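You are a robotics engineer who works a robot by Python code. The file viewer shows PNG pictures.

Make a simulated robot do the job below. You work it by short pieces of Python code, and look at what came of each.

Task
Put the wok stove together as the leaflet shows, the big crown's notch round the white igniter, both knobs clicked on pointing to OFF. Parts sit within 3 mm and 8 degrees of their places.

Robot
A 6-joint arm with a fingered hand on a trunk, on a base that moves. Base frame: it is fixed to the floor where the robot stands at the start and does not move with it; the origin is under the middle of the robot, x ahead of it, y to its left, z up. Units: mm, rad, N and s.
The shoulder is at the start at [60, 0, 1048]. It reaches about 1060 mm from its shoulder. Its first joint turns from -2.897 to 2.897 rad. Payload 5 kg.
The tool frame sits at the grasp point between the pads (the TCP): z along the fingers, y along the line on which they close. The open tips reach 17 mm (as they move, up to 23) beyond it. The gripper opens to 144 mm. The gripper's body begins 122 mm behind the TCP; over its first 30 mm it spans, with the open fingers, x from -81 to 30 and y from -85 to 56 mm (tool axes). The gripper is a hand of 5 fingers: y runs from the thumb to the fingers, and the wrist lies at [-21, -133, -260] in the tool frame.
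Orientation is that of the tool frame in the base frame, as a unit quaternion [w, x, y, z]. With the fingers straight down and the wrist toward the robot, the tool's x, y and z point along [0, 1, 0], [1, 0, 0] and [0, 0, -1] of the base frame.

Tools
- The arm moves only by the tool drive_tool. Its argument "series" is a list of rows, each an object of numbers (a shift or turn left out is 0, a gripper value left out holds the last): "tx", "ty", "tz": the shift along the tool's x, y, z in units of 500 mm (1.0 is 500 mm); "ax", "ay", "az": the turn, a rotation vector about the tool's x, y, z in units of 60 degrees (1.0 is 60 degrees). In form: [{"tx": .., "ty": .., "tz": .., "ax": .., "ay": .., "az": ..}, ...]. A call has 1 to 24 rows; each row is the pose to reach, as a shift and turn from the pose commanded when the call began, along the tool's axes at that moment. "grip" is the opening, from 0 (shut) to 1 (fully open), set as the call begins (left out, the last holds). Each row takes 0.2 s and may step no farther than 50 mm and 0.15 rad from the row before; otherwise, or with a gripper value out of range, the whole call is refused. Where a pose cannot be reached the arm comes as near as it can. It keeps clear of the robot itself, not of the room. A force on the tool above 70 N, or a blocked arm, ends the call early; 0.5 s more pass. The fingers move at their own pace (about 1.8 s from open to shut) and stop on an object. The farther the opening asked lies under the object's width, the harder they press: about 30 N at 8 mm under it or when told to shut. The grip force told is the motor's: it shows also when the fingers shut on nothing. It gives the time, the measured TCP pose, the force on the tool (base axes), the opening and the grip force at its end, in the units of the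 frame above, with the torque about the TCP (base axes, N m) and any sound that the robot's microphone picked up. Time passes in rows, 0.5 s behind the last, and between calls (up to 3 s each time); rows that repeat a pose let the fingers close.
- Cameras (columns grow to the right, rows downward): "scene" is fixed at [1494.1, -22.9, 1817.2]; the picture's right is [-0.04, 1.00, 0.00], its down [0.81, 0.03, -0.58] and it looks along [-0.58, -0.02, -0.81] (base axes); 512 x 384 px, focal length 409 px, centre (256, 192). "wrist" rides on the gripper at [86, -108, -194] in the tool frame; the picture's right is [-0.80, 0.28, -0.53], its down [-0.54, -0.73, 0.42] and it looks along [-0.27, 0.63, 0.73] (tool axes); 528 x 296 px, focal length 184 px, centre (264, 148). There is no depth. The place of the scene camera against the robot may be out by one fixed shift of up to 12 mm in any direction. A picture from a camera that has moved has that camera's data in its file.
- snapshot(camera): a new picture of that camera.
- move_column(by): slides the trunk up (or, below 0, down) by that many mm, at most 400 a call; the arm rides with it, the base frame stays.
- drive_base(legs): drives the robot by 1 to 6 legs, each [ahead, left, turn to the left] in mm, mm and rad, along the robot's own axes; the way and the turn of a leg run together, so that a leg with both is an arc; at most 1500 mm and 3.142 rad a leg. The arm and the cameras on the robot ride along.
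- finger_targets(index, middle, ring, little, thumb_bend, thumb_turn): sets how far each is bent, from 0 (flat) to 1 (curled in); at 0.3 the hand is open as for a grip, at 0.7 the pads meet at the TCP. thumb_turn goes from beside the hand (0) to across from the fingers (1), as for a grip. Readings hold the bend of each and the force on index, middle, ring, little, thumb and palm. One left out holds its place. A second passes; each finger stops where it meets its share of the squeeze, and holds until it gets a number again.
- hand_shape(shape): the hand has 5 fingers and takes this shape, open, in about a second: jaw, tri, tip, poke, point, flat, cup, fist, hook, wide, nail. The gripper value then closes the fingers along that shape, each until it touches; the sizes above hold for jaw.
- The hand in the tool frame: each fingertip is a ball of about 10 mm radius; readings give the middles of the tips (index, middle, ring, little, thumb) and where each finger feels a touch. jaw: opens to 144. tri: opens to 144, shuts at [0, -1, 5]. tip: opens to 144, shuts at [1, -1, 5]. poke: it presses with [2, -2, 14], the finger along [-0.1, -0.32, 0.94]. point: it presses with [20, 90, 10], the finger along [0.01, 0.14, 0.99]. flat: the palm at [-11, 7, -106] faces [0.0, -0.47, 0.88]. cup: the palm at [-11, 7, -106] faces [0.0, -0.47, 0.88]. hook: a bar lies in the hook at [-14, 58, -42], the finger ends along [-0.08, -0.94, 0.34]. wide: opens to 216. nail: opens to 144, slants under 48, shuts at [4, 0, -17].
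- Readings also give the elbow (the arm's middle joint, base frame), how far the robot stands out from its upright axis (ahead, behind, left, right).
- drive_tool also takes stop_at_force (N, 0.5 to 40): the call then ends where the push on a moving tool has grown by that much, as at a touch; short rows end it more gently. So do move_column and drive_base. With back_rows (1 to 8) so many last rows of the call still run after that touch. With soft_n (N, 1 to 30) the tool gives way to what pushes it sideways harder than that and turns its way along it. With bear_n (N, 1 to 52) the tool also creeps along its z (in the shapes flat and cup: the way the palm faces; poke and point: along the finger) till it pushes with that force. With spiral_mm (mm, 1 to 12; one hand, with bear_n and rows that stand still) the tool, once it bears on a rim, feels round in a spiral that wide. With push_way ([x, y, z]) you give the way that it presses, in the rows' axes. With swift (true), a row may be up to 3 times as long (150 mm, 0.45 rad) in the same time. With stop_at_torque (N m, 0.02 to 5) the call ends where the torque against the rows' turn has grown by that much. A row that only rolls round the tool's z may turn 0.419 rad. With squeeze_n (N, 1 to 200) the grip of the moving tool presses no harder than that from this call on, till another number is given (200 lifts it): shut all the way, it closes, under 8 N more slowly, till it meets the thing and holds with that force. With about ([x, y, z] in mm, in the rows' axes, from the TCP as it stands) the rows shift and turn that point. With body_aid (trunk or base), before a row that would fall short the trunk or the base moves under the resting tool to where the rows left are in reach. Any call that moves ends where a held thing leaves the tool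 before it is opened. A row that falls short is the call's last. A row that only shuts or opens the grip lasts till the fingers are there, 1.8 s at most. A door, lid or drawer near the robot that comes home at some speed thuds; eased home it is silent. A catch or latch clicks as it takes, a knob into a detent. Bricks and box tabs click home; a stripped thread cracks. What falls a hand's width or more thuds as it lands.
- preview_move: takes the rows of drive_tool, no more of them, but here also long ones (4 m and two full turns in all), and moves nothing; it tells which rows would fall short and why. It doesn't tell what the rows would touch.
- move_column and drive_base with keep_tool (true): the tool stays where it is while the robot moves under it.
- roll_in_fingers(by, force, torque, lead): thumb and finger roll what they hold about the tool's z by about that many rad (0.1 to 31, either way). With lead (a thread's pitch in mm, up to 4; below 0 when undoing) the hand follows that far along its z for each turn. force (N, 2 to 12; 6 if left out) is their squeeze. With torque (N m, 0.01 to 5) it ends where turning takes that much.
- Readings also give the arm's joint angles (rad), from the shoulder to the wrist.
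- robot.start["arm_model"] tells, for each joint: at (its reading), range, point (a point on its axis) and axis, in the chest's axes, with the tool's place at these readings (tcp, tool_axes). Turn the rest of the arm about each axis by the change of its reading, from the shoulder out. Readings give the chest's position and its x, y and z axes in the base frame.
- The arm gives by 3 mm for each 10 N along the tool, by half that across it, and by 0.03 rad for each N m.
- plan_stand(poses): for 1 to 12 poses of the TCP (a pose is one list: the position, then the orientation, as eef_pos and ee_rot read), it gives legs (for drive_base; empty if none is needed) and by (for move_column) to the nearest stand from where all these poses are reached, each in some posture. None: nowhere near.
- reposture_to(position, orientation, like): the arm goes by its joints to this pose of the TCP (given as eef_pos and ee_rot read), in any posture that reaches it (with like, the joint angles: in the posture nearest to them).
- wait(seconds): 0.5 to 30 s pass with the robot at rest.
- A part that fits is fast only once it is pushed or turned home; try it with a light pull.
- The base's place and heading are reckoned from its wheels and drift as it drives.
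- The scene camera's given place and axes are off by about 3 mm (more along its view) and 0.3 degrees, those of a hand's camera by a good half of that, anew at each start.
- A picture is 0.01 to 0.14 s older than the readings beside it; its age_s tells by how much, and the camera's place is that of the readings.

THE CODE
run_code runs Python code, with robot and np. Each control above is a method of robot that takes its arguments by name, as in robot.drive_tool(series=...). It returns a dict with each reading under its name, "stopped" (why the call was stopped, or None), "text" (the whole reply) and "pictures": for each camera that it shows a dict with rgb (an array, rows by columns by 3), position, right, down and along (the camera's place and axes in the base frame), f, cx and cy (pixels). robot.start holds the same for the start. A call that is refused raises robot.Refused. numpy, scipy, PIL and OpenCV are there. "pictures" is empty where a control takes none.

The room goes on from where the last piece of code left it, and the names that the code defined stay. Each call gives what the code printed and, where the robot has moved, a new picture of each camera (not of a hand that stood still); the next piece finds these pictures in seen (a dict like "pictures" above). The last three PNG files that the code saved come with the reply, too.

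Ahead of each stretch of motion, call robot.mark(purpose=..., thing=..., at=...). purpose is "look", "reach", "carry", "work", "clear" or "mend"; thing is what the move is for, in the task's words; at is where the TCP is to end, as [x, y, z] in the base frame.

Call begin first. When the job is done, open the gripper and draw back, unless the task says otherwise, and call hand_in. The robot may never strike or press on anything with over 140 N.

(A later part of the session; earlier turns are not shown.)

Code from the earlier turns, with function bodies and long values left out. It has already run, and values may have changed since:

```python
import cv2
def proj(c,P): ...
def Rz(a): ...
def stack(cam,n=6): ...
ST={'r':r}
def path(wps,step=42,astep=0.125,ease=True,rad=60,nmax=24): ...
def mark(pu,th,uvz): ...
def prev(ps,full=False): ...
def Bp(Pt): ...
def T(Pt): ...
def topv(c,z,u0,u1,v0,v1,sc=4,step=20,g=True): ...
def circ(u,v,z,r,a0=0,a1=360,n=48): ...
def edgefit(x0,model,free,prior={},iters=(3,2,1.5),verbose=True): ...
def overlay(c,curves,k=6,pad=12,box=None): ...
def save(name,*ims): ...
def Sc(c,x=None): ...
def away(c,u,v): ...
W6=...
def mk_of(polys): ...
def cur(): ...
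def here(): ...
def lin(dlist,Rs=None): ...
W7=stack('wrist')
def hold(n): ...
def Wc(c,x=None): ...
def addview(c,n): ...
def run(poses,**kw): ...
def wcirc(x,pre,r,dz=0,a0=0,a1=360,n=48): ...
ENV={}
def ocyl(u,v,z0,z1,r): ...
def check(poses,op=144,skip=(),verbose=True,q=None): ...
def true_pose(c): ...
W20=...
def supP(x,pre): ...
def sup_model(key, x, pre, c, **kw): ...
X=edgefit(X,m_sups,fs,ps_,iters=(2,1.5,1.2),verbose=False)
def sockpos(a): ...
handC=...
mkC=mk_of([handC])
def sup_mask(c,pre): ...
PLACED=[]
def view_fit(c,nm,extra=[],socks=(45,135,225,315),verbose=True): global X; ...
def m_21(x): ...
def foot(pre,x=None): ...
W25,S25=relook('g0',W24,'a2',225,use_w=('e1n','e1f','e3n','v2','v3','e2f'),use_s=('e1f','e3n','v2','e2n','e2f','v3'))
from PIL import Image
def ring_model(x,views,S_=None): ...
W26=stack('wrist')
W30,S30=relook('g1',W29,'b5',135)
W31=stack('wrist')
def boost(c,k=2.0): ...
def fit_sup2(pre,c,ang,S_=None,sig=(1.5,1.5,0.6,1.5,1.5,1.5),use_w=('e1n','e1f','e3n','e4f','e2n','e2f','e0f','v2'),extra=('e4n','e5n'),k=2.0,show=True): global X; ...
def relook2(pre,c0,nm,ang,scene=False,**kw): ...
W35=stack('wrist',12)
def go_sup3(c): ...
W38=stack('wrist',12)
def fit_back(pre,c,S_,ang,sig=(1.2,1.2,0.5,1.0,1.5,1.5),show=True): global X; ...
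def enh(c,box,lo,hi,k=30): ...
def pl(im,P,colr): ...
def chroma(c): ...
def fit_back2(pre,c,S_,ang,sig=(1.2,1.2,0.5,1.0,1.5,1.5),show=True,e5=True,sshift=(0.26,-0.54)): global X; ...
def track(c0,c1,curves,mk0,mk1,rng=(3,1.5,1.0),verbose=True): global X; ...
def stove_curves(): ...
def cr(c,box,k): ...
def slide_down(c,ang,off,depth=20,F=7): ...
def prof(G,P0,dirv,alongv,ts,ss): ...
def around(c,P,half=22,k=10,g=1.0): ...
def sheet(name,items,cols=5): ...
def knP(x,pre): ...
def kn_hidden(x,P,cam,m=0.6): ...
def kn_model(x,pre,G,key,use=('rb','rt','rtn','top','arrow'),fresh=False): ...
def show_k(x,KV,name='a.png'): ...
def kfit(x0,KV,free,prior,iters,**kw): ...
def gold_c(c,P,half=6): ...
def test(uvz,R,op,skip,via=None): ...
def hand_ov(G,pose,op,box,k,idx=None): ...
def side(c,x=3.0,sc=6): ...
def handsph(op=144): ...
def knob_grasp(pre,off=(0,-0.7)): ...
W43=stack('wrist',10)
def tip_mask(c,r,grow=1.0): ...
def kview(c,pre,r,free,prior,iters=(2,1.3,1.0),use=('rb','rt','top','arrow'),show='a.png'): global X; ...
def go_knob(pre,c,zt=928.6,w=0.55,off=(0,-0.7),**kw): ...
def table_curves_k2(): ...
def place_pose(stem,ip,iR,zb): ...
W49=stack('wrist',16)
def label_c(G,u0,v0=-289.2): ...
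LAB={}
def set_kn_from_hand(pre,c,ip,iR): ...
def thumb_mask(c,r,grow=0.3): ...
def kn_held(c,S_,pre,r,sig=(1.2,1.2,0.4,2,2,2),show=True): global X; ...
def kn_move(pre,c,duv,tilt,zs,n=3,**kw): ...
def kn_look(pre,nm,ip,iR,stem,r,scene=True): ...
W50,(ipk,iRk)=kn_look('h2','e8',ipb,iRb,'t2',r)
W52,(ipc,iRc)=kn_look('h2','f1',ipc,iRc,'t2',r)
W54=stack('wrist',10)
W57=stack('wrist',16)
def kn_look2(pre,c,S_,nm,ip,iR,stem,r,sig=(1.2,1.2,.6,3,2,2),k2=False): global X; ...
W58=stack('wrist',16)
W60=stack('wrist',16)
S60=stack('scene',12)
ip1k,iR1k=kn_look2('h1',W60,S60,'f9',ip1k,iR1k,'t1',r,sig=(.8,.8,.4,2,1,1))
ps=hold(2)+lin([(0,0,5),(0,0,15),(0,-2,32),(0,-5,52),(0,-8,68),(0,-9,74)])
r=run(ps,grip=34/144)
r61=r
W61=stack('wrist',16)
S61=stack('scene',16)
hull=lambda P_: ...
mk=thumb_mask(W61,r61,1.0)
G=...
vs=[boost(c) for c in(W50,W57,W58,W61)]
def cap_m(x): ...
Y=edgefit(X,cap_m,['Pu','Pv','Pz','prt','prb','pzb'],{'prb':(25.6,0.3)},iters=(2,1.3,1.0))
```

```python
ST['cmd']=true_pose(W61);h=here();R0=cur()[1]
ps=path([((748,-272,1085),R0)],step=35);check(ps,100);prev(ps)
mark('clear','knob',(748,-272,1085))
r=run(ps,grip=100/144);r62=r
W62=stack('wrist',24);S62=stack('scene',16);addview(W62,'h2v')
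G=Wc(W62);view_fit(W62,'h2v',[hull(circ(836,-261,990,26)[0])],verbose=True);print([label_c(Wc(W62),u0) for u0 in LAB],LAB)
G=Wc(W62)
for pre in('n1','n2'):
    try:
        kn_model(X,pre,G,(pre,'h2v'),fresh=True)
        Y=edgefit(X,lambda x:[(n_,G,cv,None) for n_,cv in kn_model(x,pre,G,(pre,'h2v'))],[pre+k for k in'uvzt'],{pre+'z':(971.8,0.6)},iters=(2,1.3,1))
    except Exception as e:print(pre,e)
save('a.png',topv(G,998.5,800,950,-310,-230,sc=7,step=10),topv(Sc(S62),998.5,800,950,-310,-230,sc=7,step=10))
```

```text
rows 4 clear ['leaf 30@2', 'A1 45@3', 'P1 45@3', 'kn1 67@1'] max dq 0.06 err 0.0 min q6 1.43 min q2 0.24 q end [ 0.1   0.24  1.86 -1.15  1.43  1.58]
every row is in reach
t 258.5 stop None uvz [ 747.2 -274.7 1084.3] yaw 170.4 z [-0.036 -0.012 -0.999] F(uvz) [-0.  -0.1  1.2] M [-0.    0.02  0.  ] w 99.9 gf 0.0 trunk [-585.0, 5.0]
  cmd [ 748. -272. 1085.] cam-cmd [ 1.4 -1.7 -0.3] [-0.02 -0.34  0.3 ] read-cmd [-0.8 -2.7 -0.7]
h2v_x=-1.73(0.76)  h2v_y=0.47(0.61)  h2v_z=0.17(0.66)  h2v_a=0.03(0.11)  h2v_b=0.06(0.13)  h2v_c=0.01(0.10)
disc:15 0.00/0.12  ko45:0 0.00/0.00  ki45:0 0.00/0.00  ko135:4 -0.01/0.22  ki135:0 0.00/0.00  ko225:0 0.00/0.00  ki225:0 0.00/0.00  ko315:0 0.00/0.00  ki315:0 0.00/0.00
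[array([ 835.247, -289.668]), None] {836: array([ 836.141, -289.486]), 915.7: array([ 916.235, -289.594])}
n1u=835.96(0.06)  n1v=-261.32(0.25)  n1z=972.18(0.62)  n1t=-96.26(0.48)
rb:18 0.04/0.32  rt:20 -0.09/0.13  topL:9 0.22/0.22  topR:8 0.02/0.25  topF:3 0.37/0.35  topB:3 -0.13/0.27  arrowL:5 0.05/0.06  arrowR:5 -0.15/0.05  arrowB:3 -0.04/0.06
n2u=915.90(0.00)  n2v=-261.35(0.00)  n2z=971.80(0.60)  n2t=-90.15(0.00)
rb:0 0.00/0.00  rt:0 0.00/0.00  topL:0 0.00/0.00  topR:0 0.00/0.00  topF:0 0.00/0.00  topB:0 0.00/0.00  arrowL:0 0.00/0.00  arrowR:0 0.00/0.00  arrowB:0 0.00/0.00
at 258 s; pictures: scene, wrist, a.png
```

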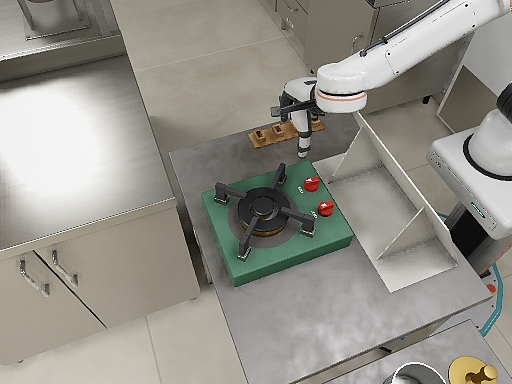

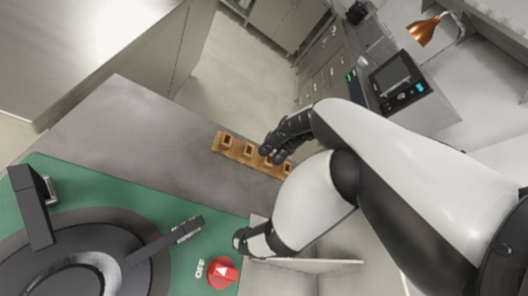

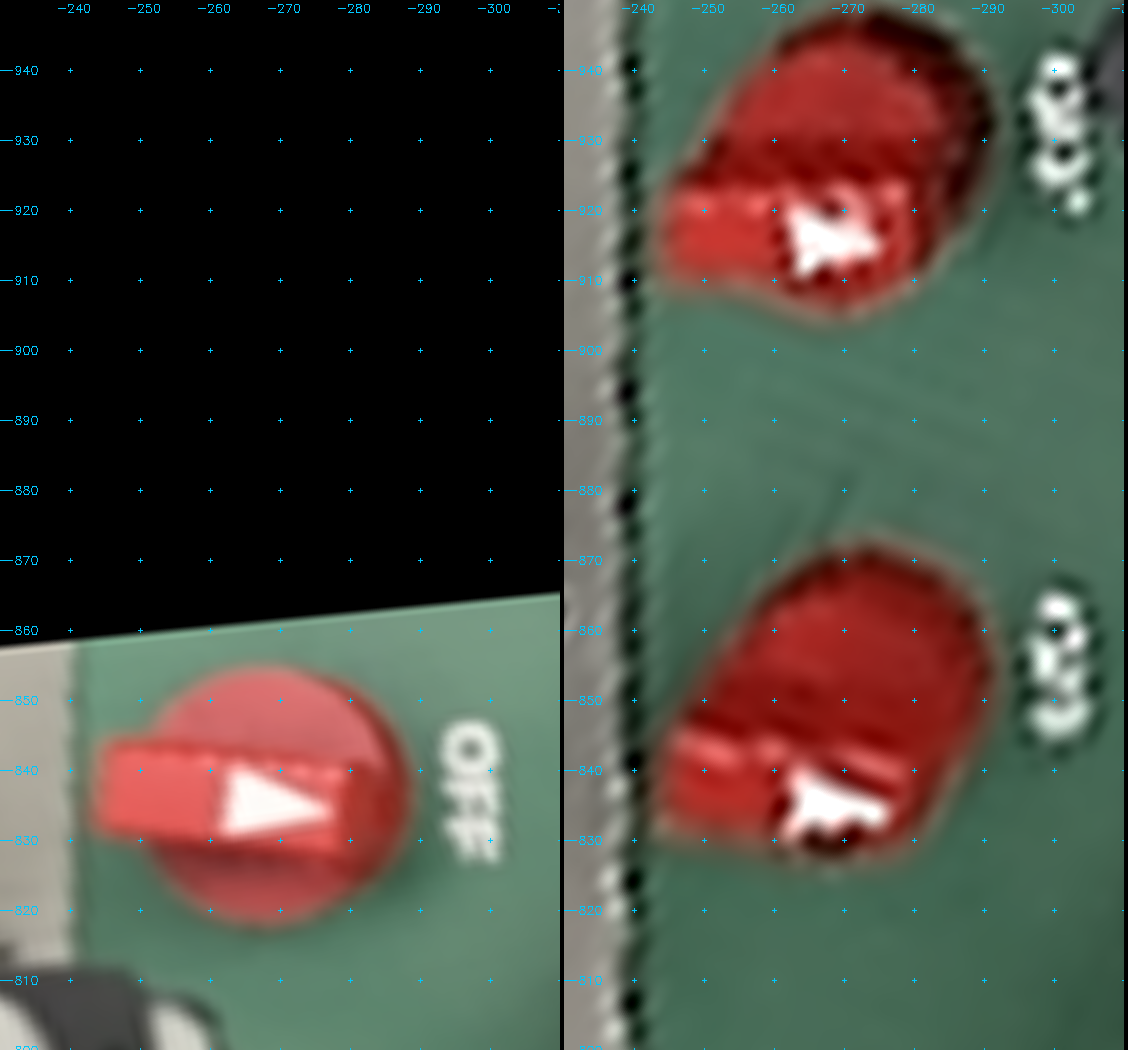

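```python
for pre,ang in(('g0',225),('g1',135),('g2',45),('g3',315)):
    s_=sockpos(ang);e=np.array([np.cos(np.radians(ang)),np.sin(np.radians(ang))])
    X.update({pre+'u':s_[0]-1.5*e[0],pre+'v':s_[1]-1.5*e[1],pre+'z':1035.5,pre+'t':ang-180-0.15,pre+'a':0,pre+'b':2.0})
    vs=[c for c in(W49,W52,W57,W61)]
    def m(x):
        L=[]
        for c in vs:
            G=Wc(boost(c),x);L+=[(c['nm']+k,G,cv,mkC) for k,cv in sup_model((pre,c['nm'],'fin'),x,pre,G,zmin=-44) if k[:2] in('e0','e1','e3','e2','v2','v0')]
        return L
    Y=edgefit(X,m,[pre+k for k in'uvztab'],{pre+k:(X[pre+k],s) for k,s in zip('uvztab',(2,2,1.5,2,2,2))},iters=(2.5,1.5,1.0),verbose=False)
    for k in'uvztab':X[pre+k]=Y[pre+k]
    Rs=Rz(np.radians(ang+180));o,R=supP(X,pre)
    print(pre,ang,'foot',Rs.T@(foot(pre)-[s_[0],s_[1],X['bz']]),'top',Rs.T@(o-[s_[0],s_[1],X['bz']+66]),'turn %.1f lean %.1f %.1f'%(X[pre+'t']-(ang-180-0.15),X[pre+'a'],X[pre+'b']))
Image.fromarray(S62['rgb']).crop((190,140,370,300)).resize((1260,1120),Image.BICUBIC).save('s.png')
sheet('a.png',[('W%d'%i,around(Wc(boost(c)),(875.5,-407.2,982),52,4)) for i,c in((6,W6),(7,W7),(20,W20),(26,W26),(31,W31),(38,W38),(43,W43),(49,W49),(54,W54))],4)
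```

```text
g0 225 foot [1.945 0.813 0.745] top [ 3.152 -0.071  0.728] turn -0.7 lean 0.8 1.1
g1 135 foot [-0.483 -0.909 -0.109] top [ 2.879 -0.328 -0.197] turn 0.3 lean -0.5 2.9
g2 45 foot [-0.988 -0.733  0.656] top [2.391 0.307 0.561] turn 0.8 lean -0.9 2.9
g3 315 foot [-1.502 -0.322 -0.   ] top [ 2.667 -0.17  -0.132] turn 0.3 lean -0.1 3.6
at 258 s; pictures: s.png, a.png
```

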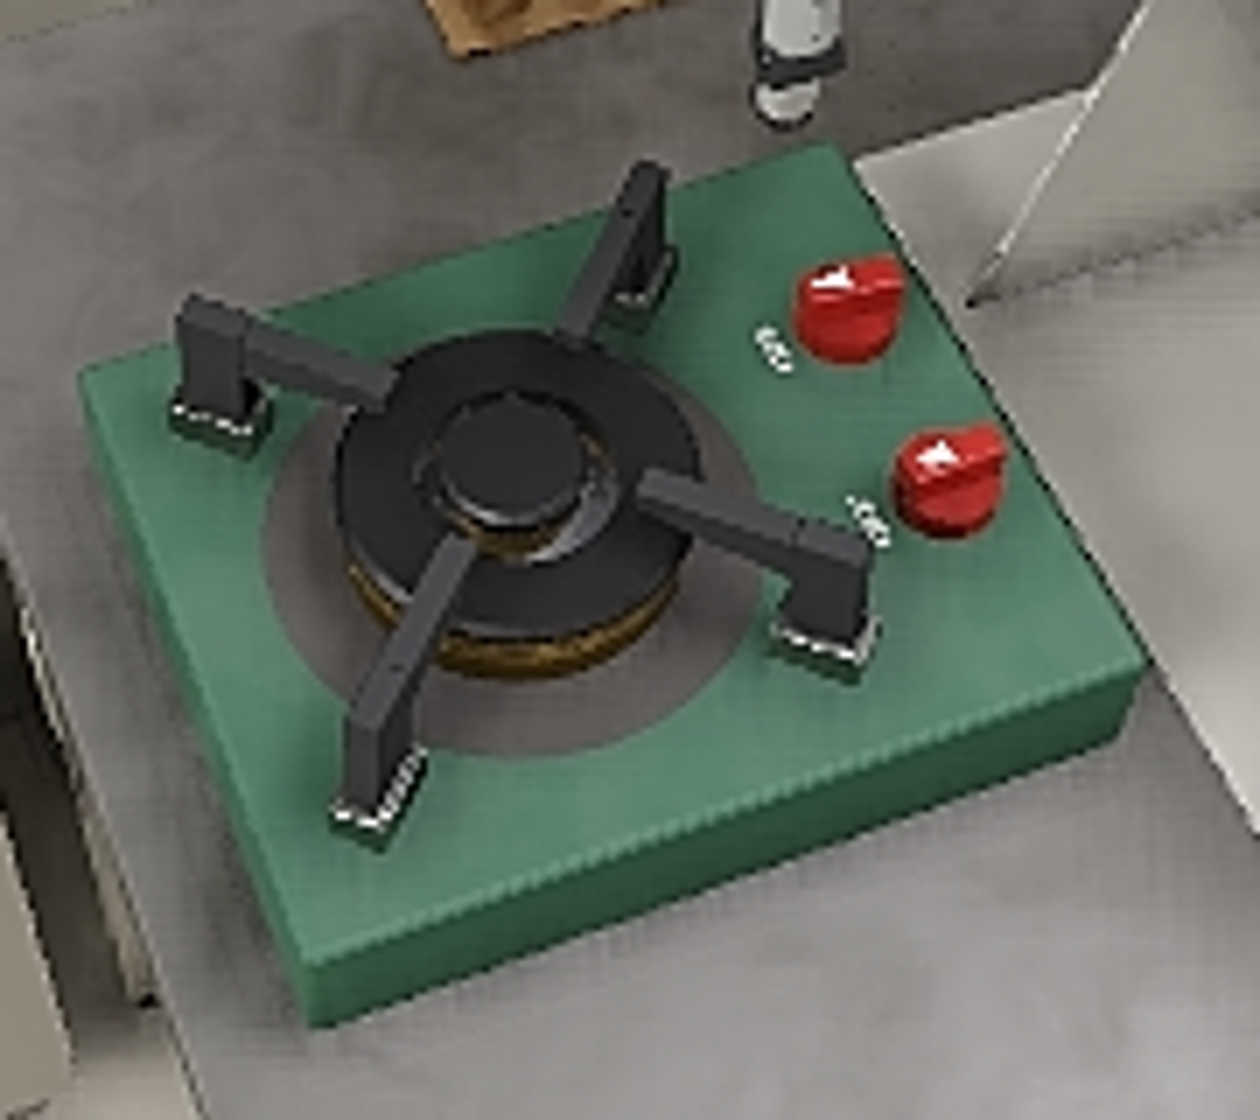

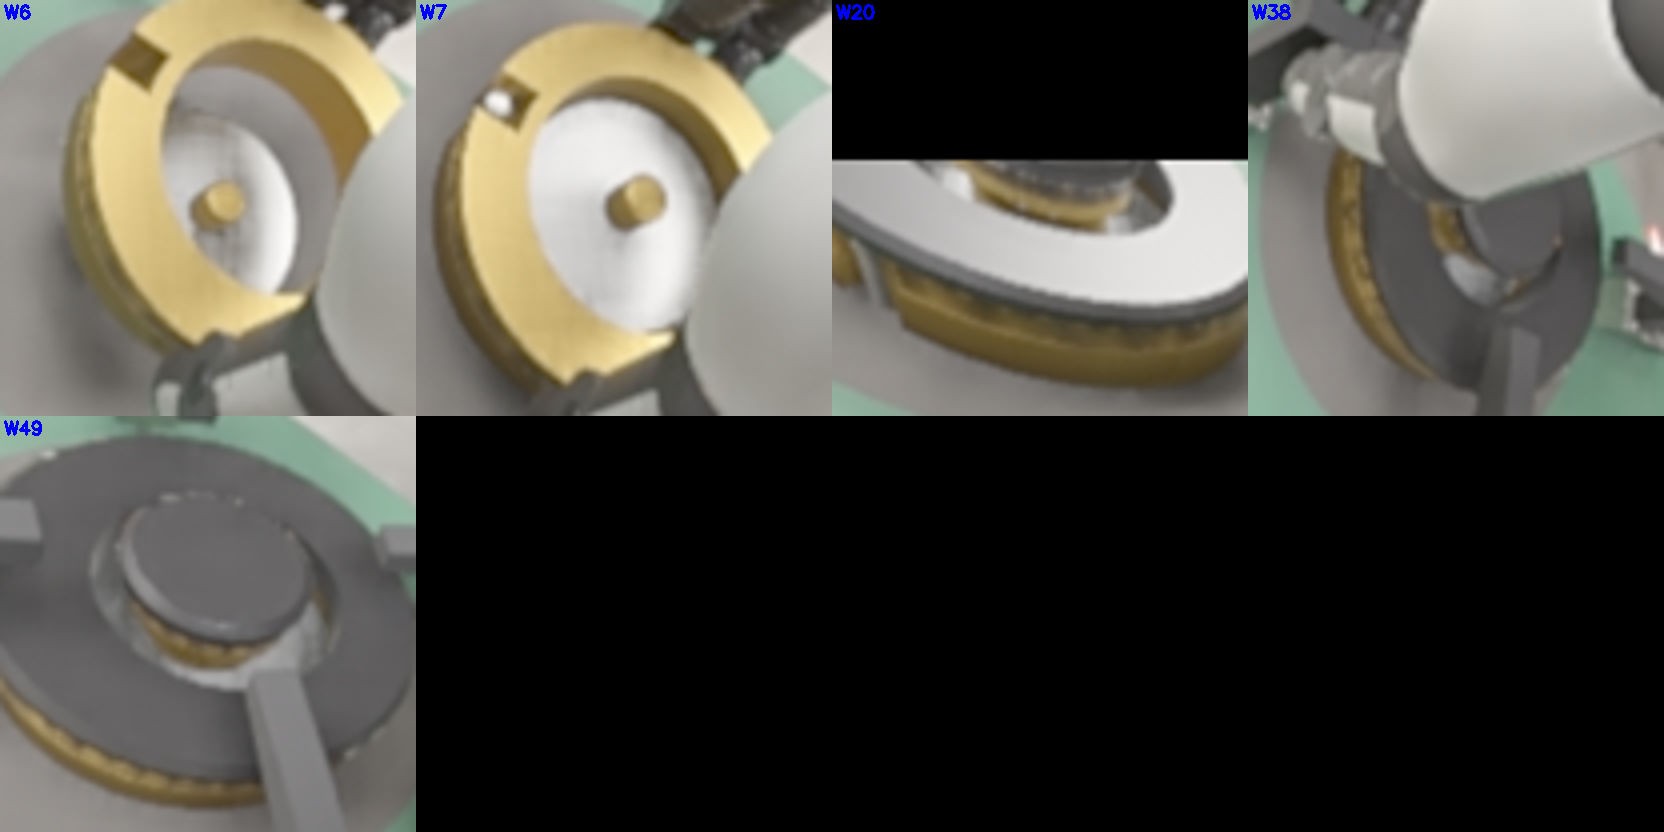

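```python
h=here();R0=cur()[1];goal=(715,-300,1190)
ps=path([(goal,R0)],step=38);check(ps,144);assert prev(ps)
mark('clear','wok stove',goal)
r=run(ps,grip=1.0)
S63=stack('scene',16)
d=np.abs(S63['f32']/S63['f32'].mean()-S62['f32']/S62['f32'].mean())
Image.fromarray(S63['rgb']).resize((1536,1152),Image.BICUBIC).save('s.png')
```

```text
rows 5 clear ['leaf 38@0', 'A1 59@0', 'P1 59@0', 'kn1 86@0'] max dq 0.08 err 0.0 min q6 1.46 min q2 0.23 q end [ 0.16  0.24  1.59 -1.2   1.64  1.27]
every row is in reach
t 259.8 stop None uvz [ 714.1 -303.4 1185.8] yaw 170.4 z [-0.039 -0.007 -0.999] F(uvz) [-0.1 -0.2  0. ] M [0.04 0.01 0.06] w 139.1 gf 0.0 trunk [-585.0, 5.0]
  cmd [ 715. -300. 1190.] cam-cmd [ 1.1 -2.2 -5.4] [ 0.1  -0.27  0.28] read-cmd [-0.9 -3.4 -4.2]
at 260 s; pictures: scene, wrist, s.png
```

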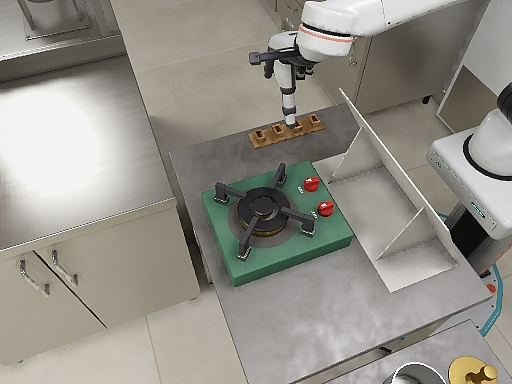

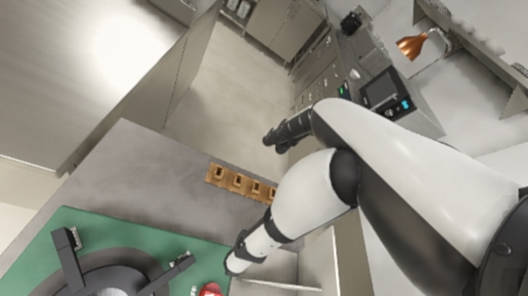

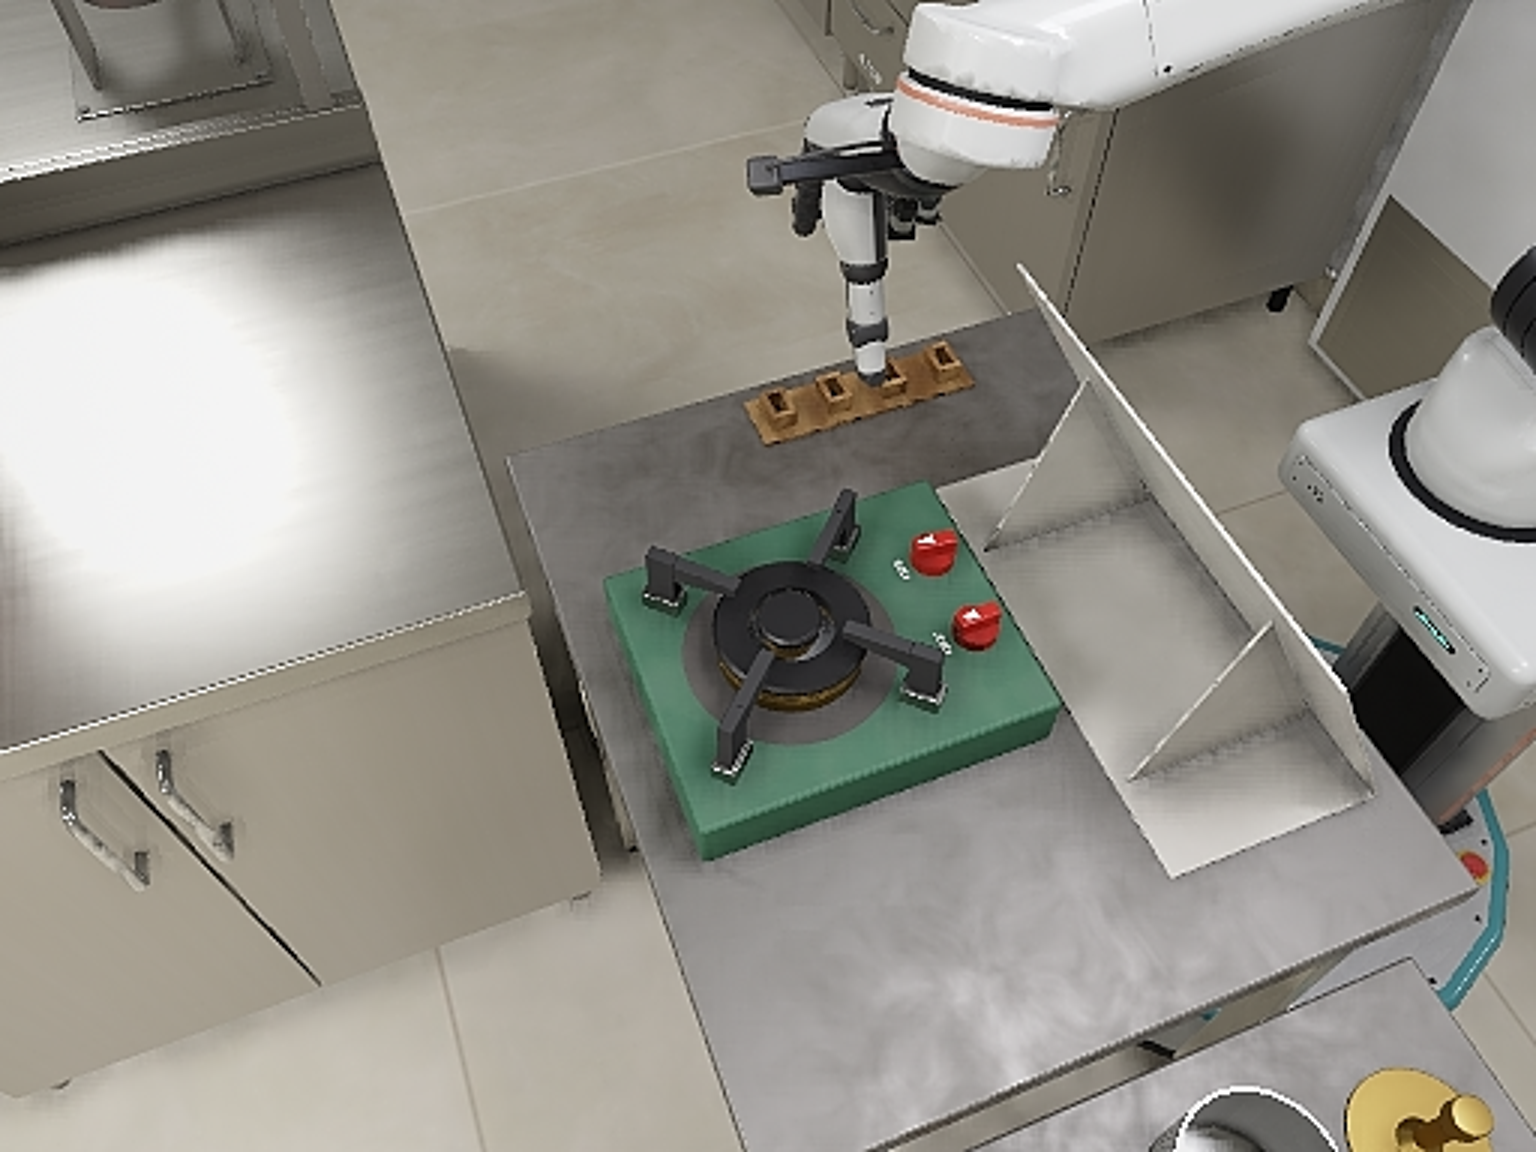

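Request:
hand_in()

```text
Handed in.
```

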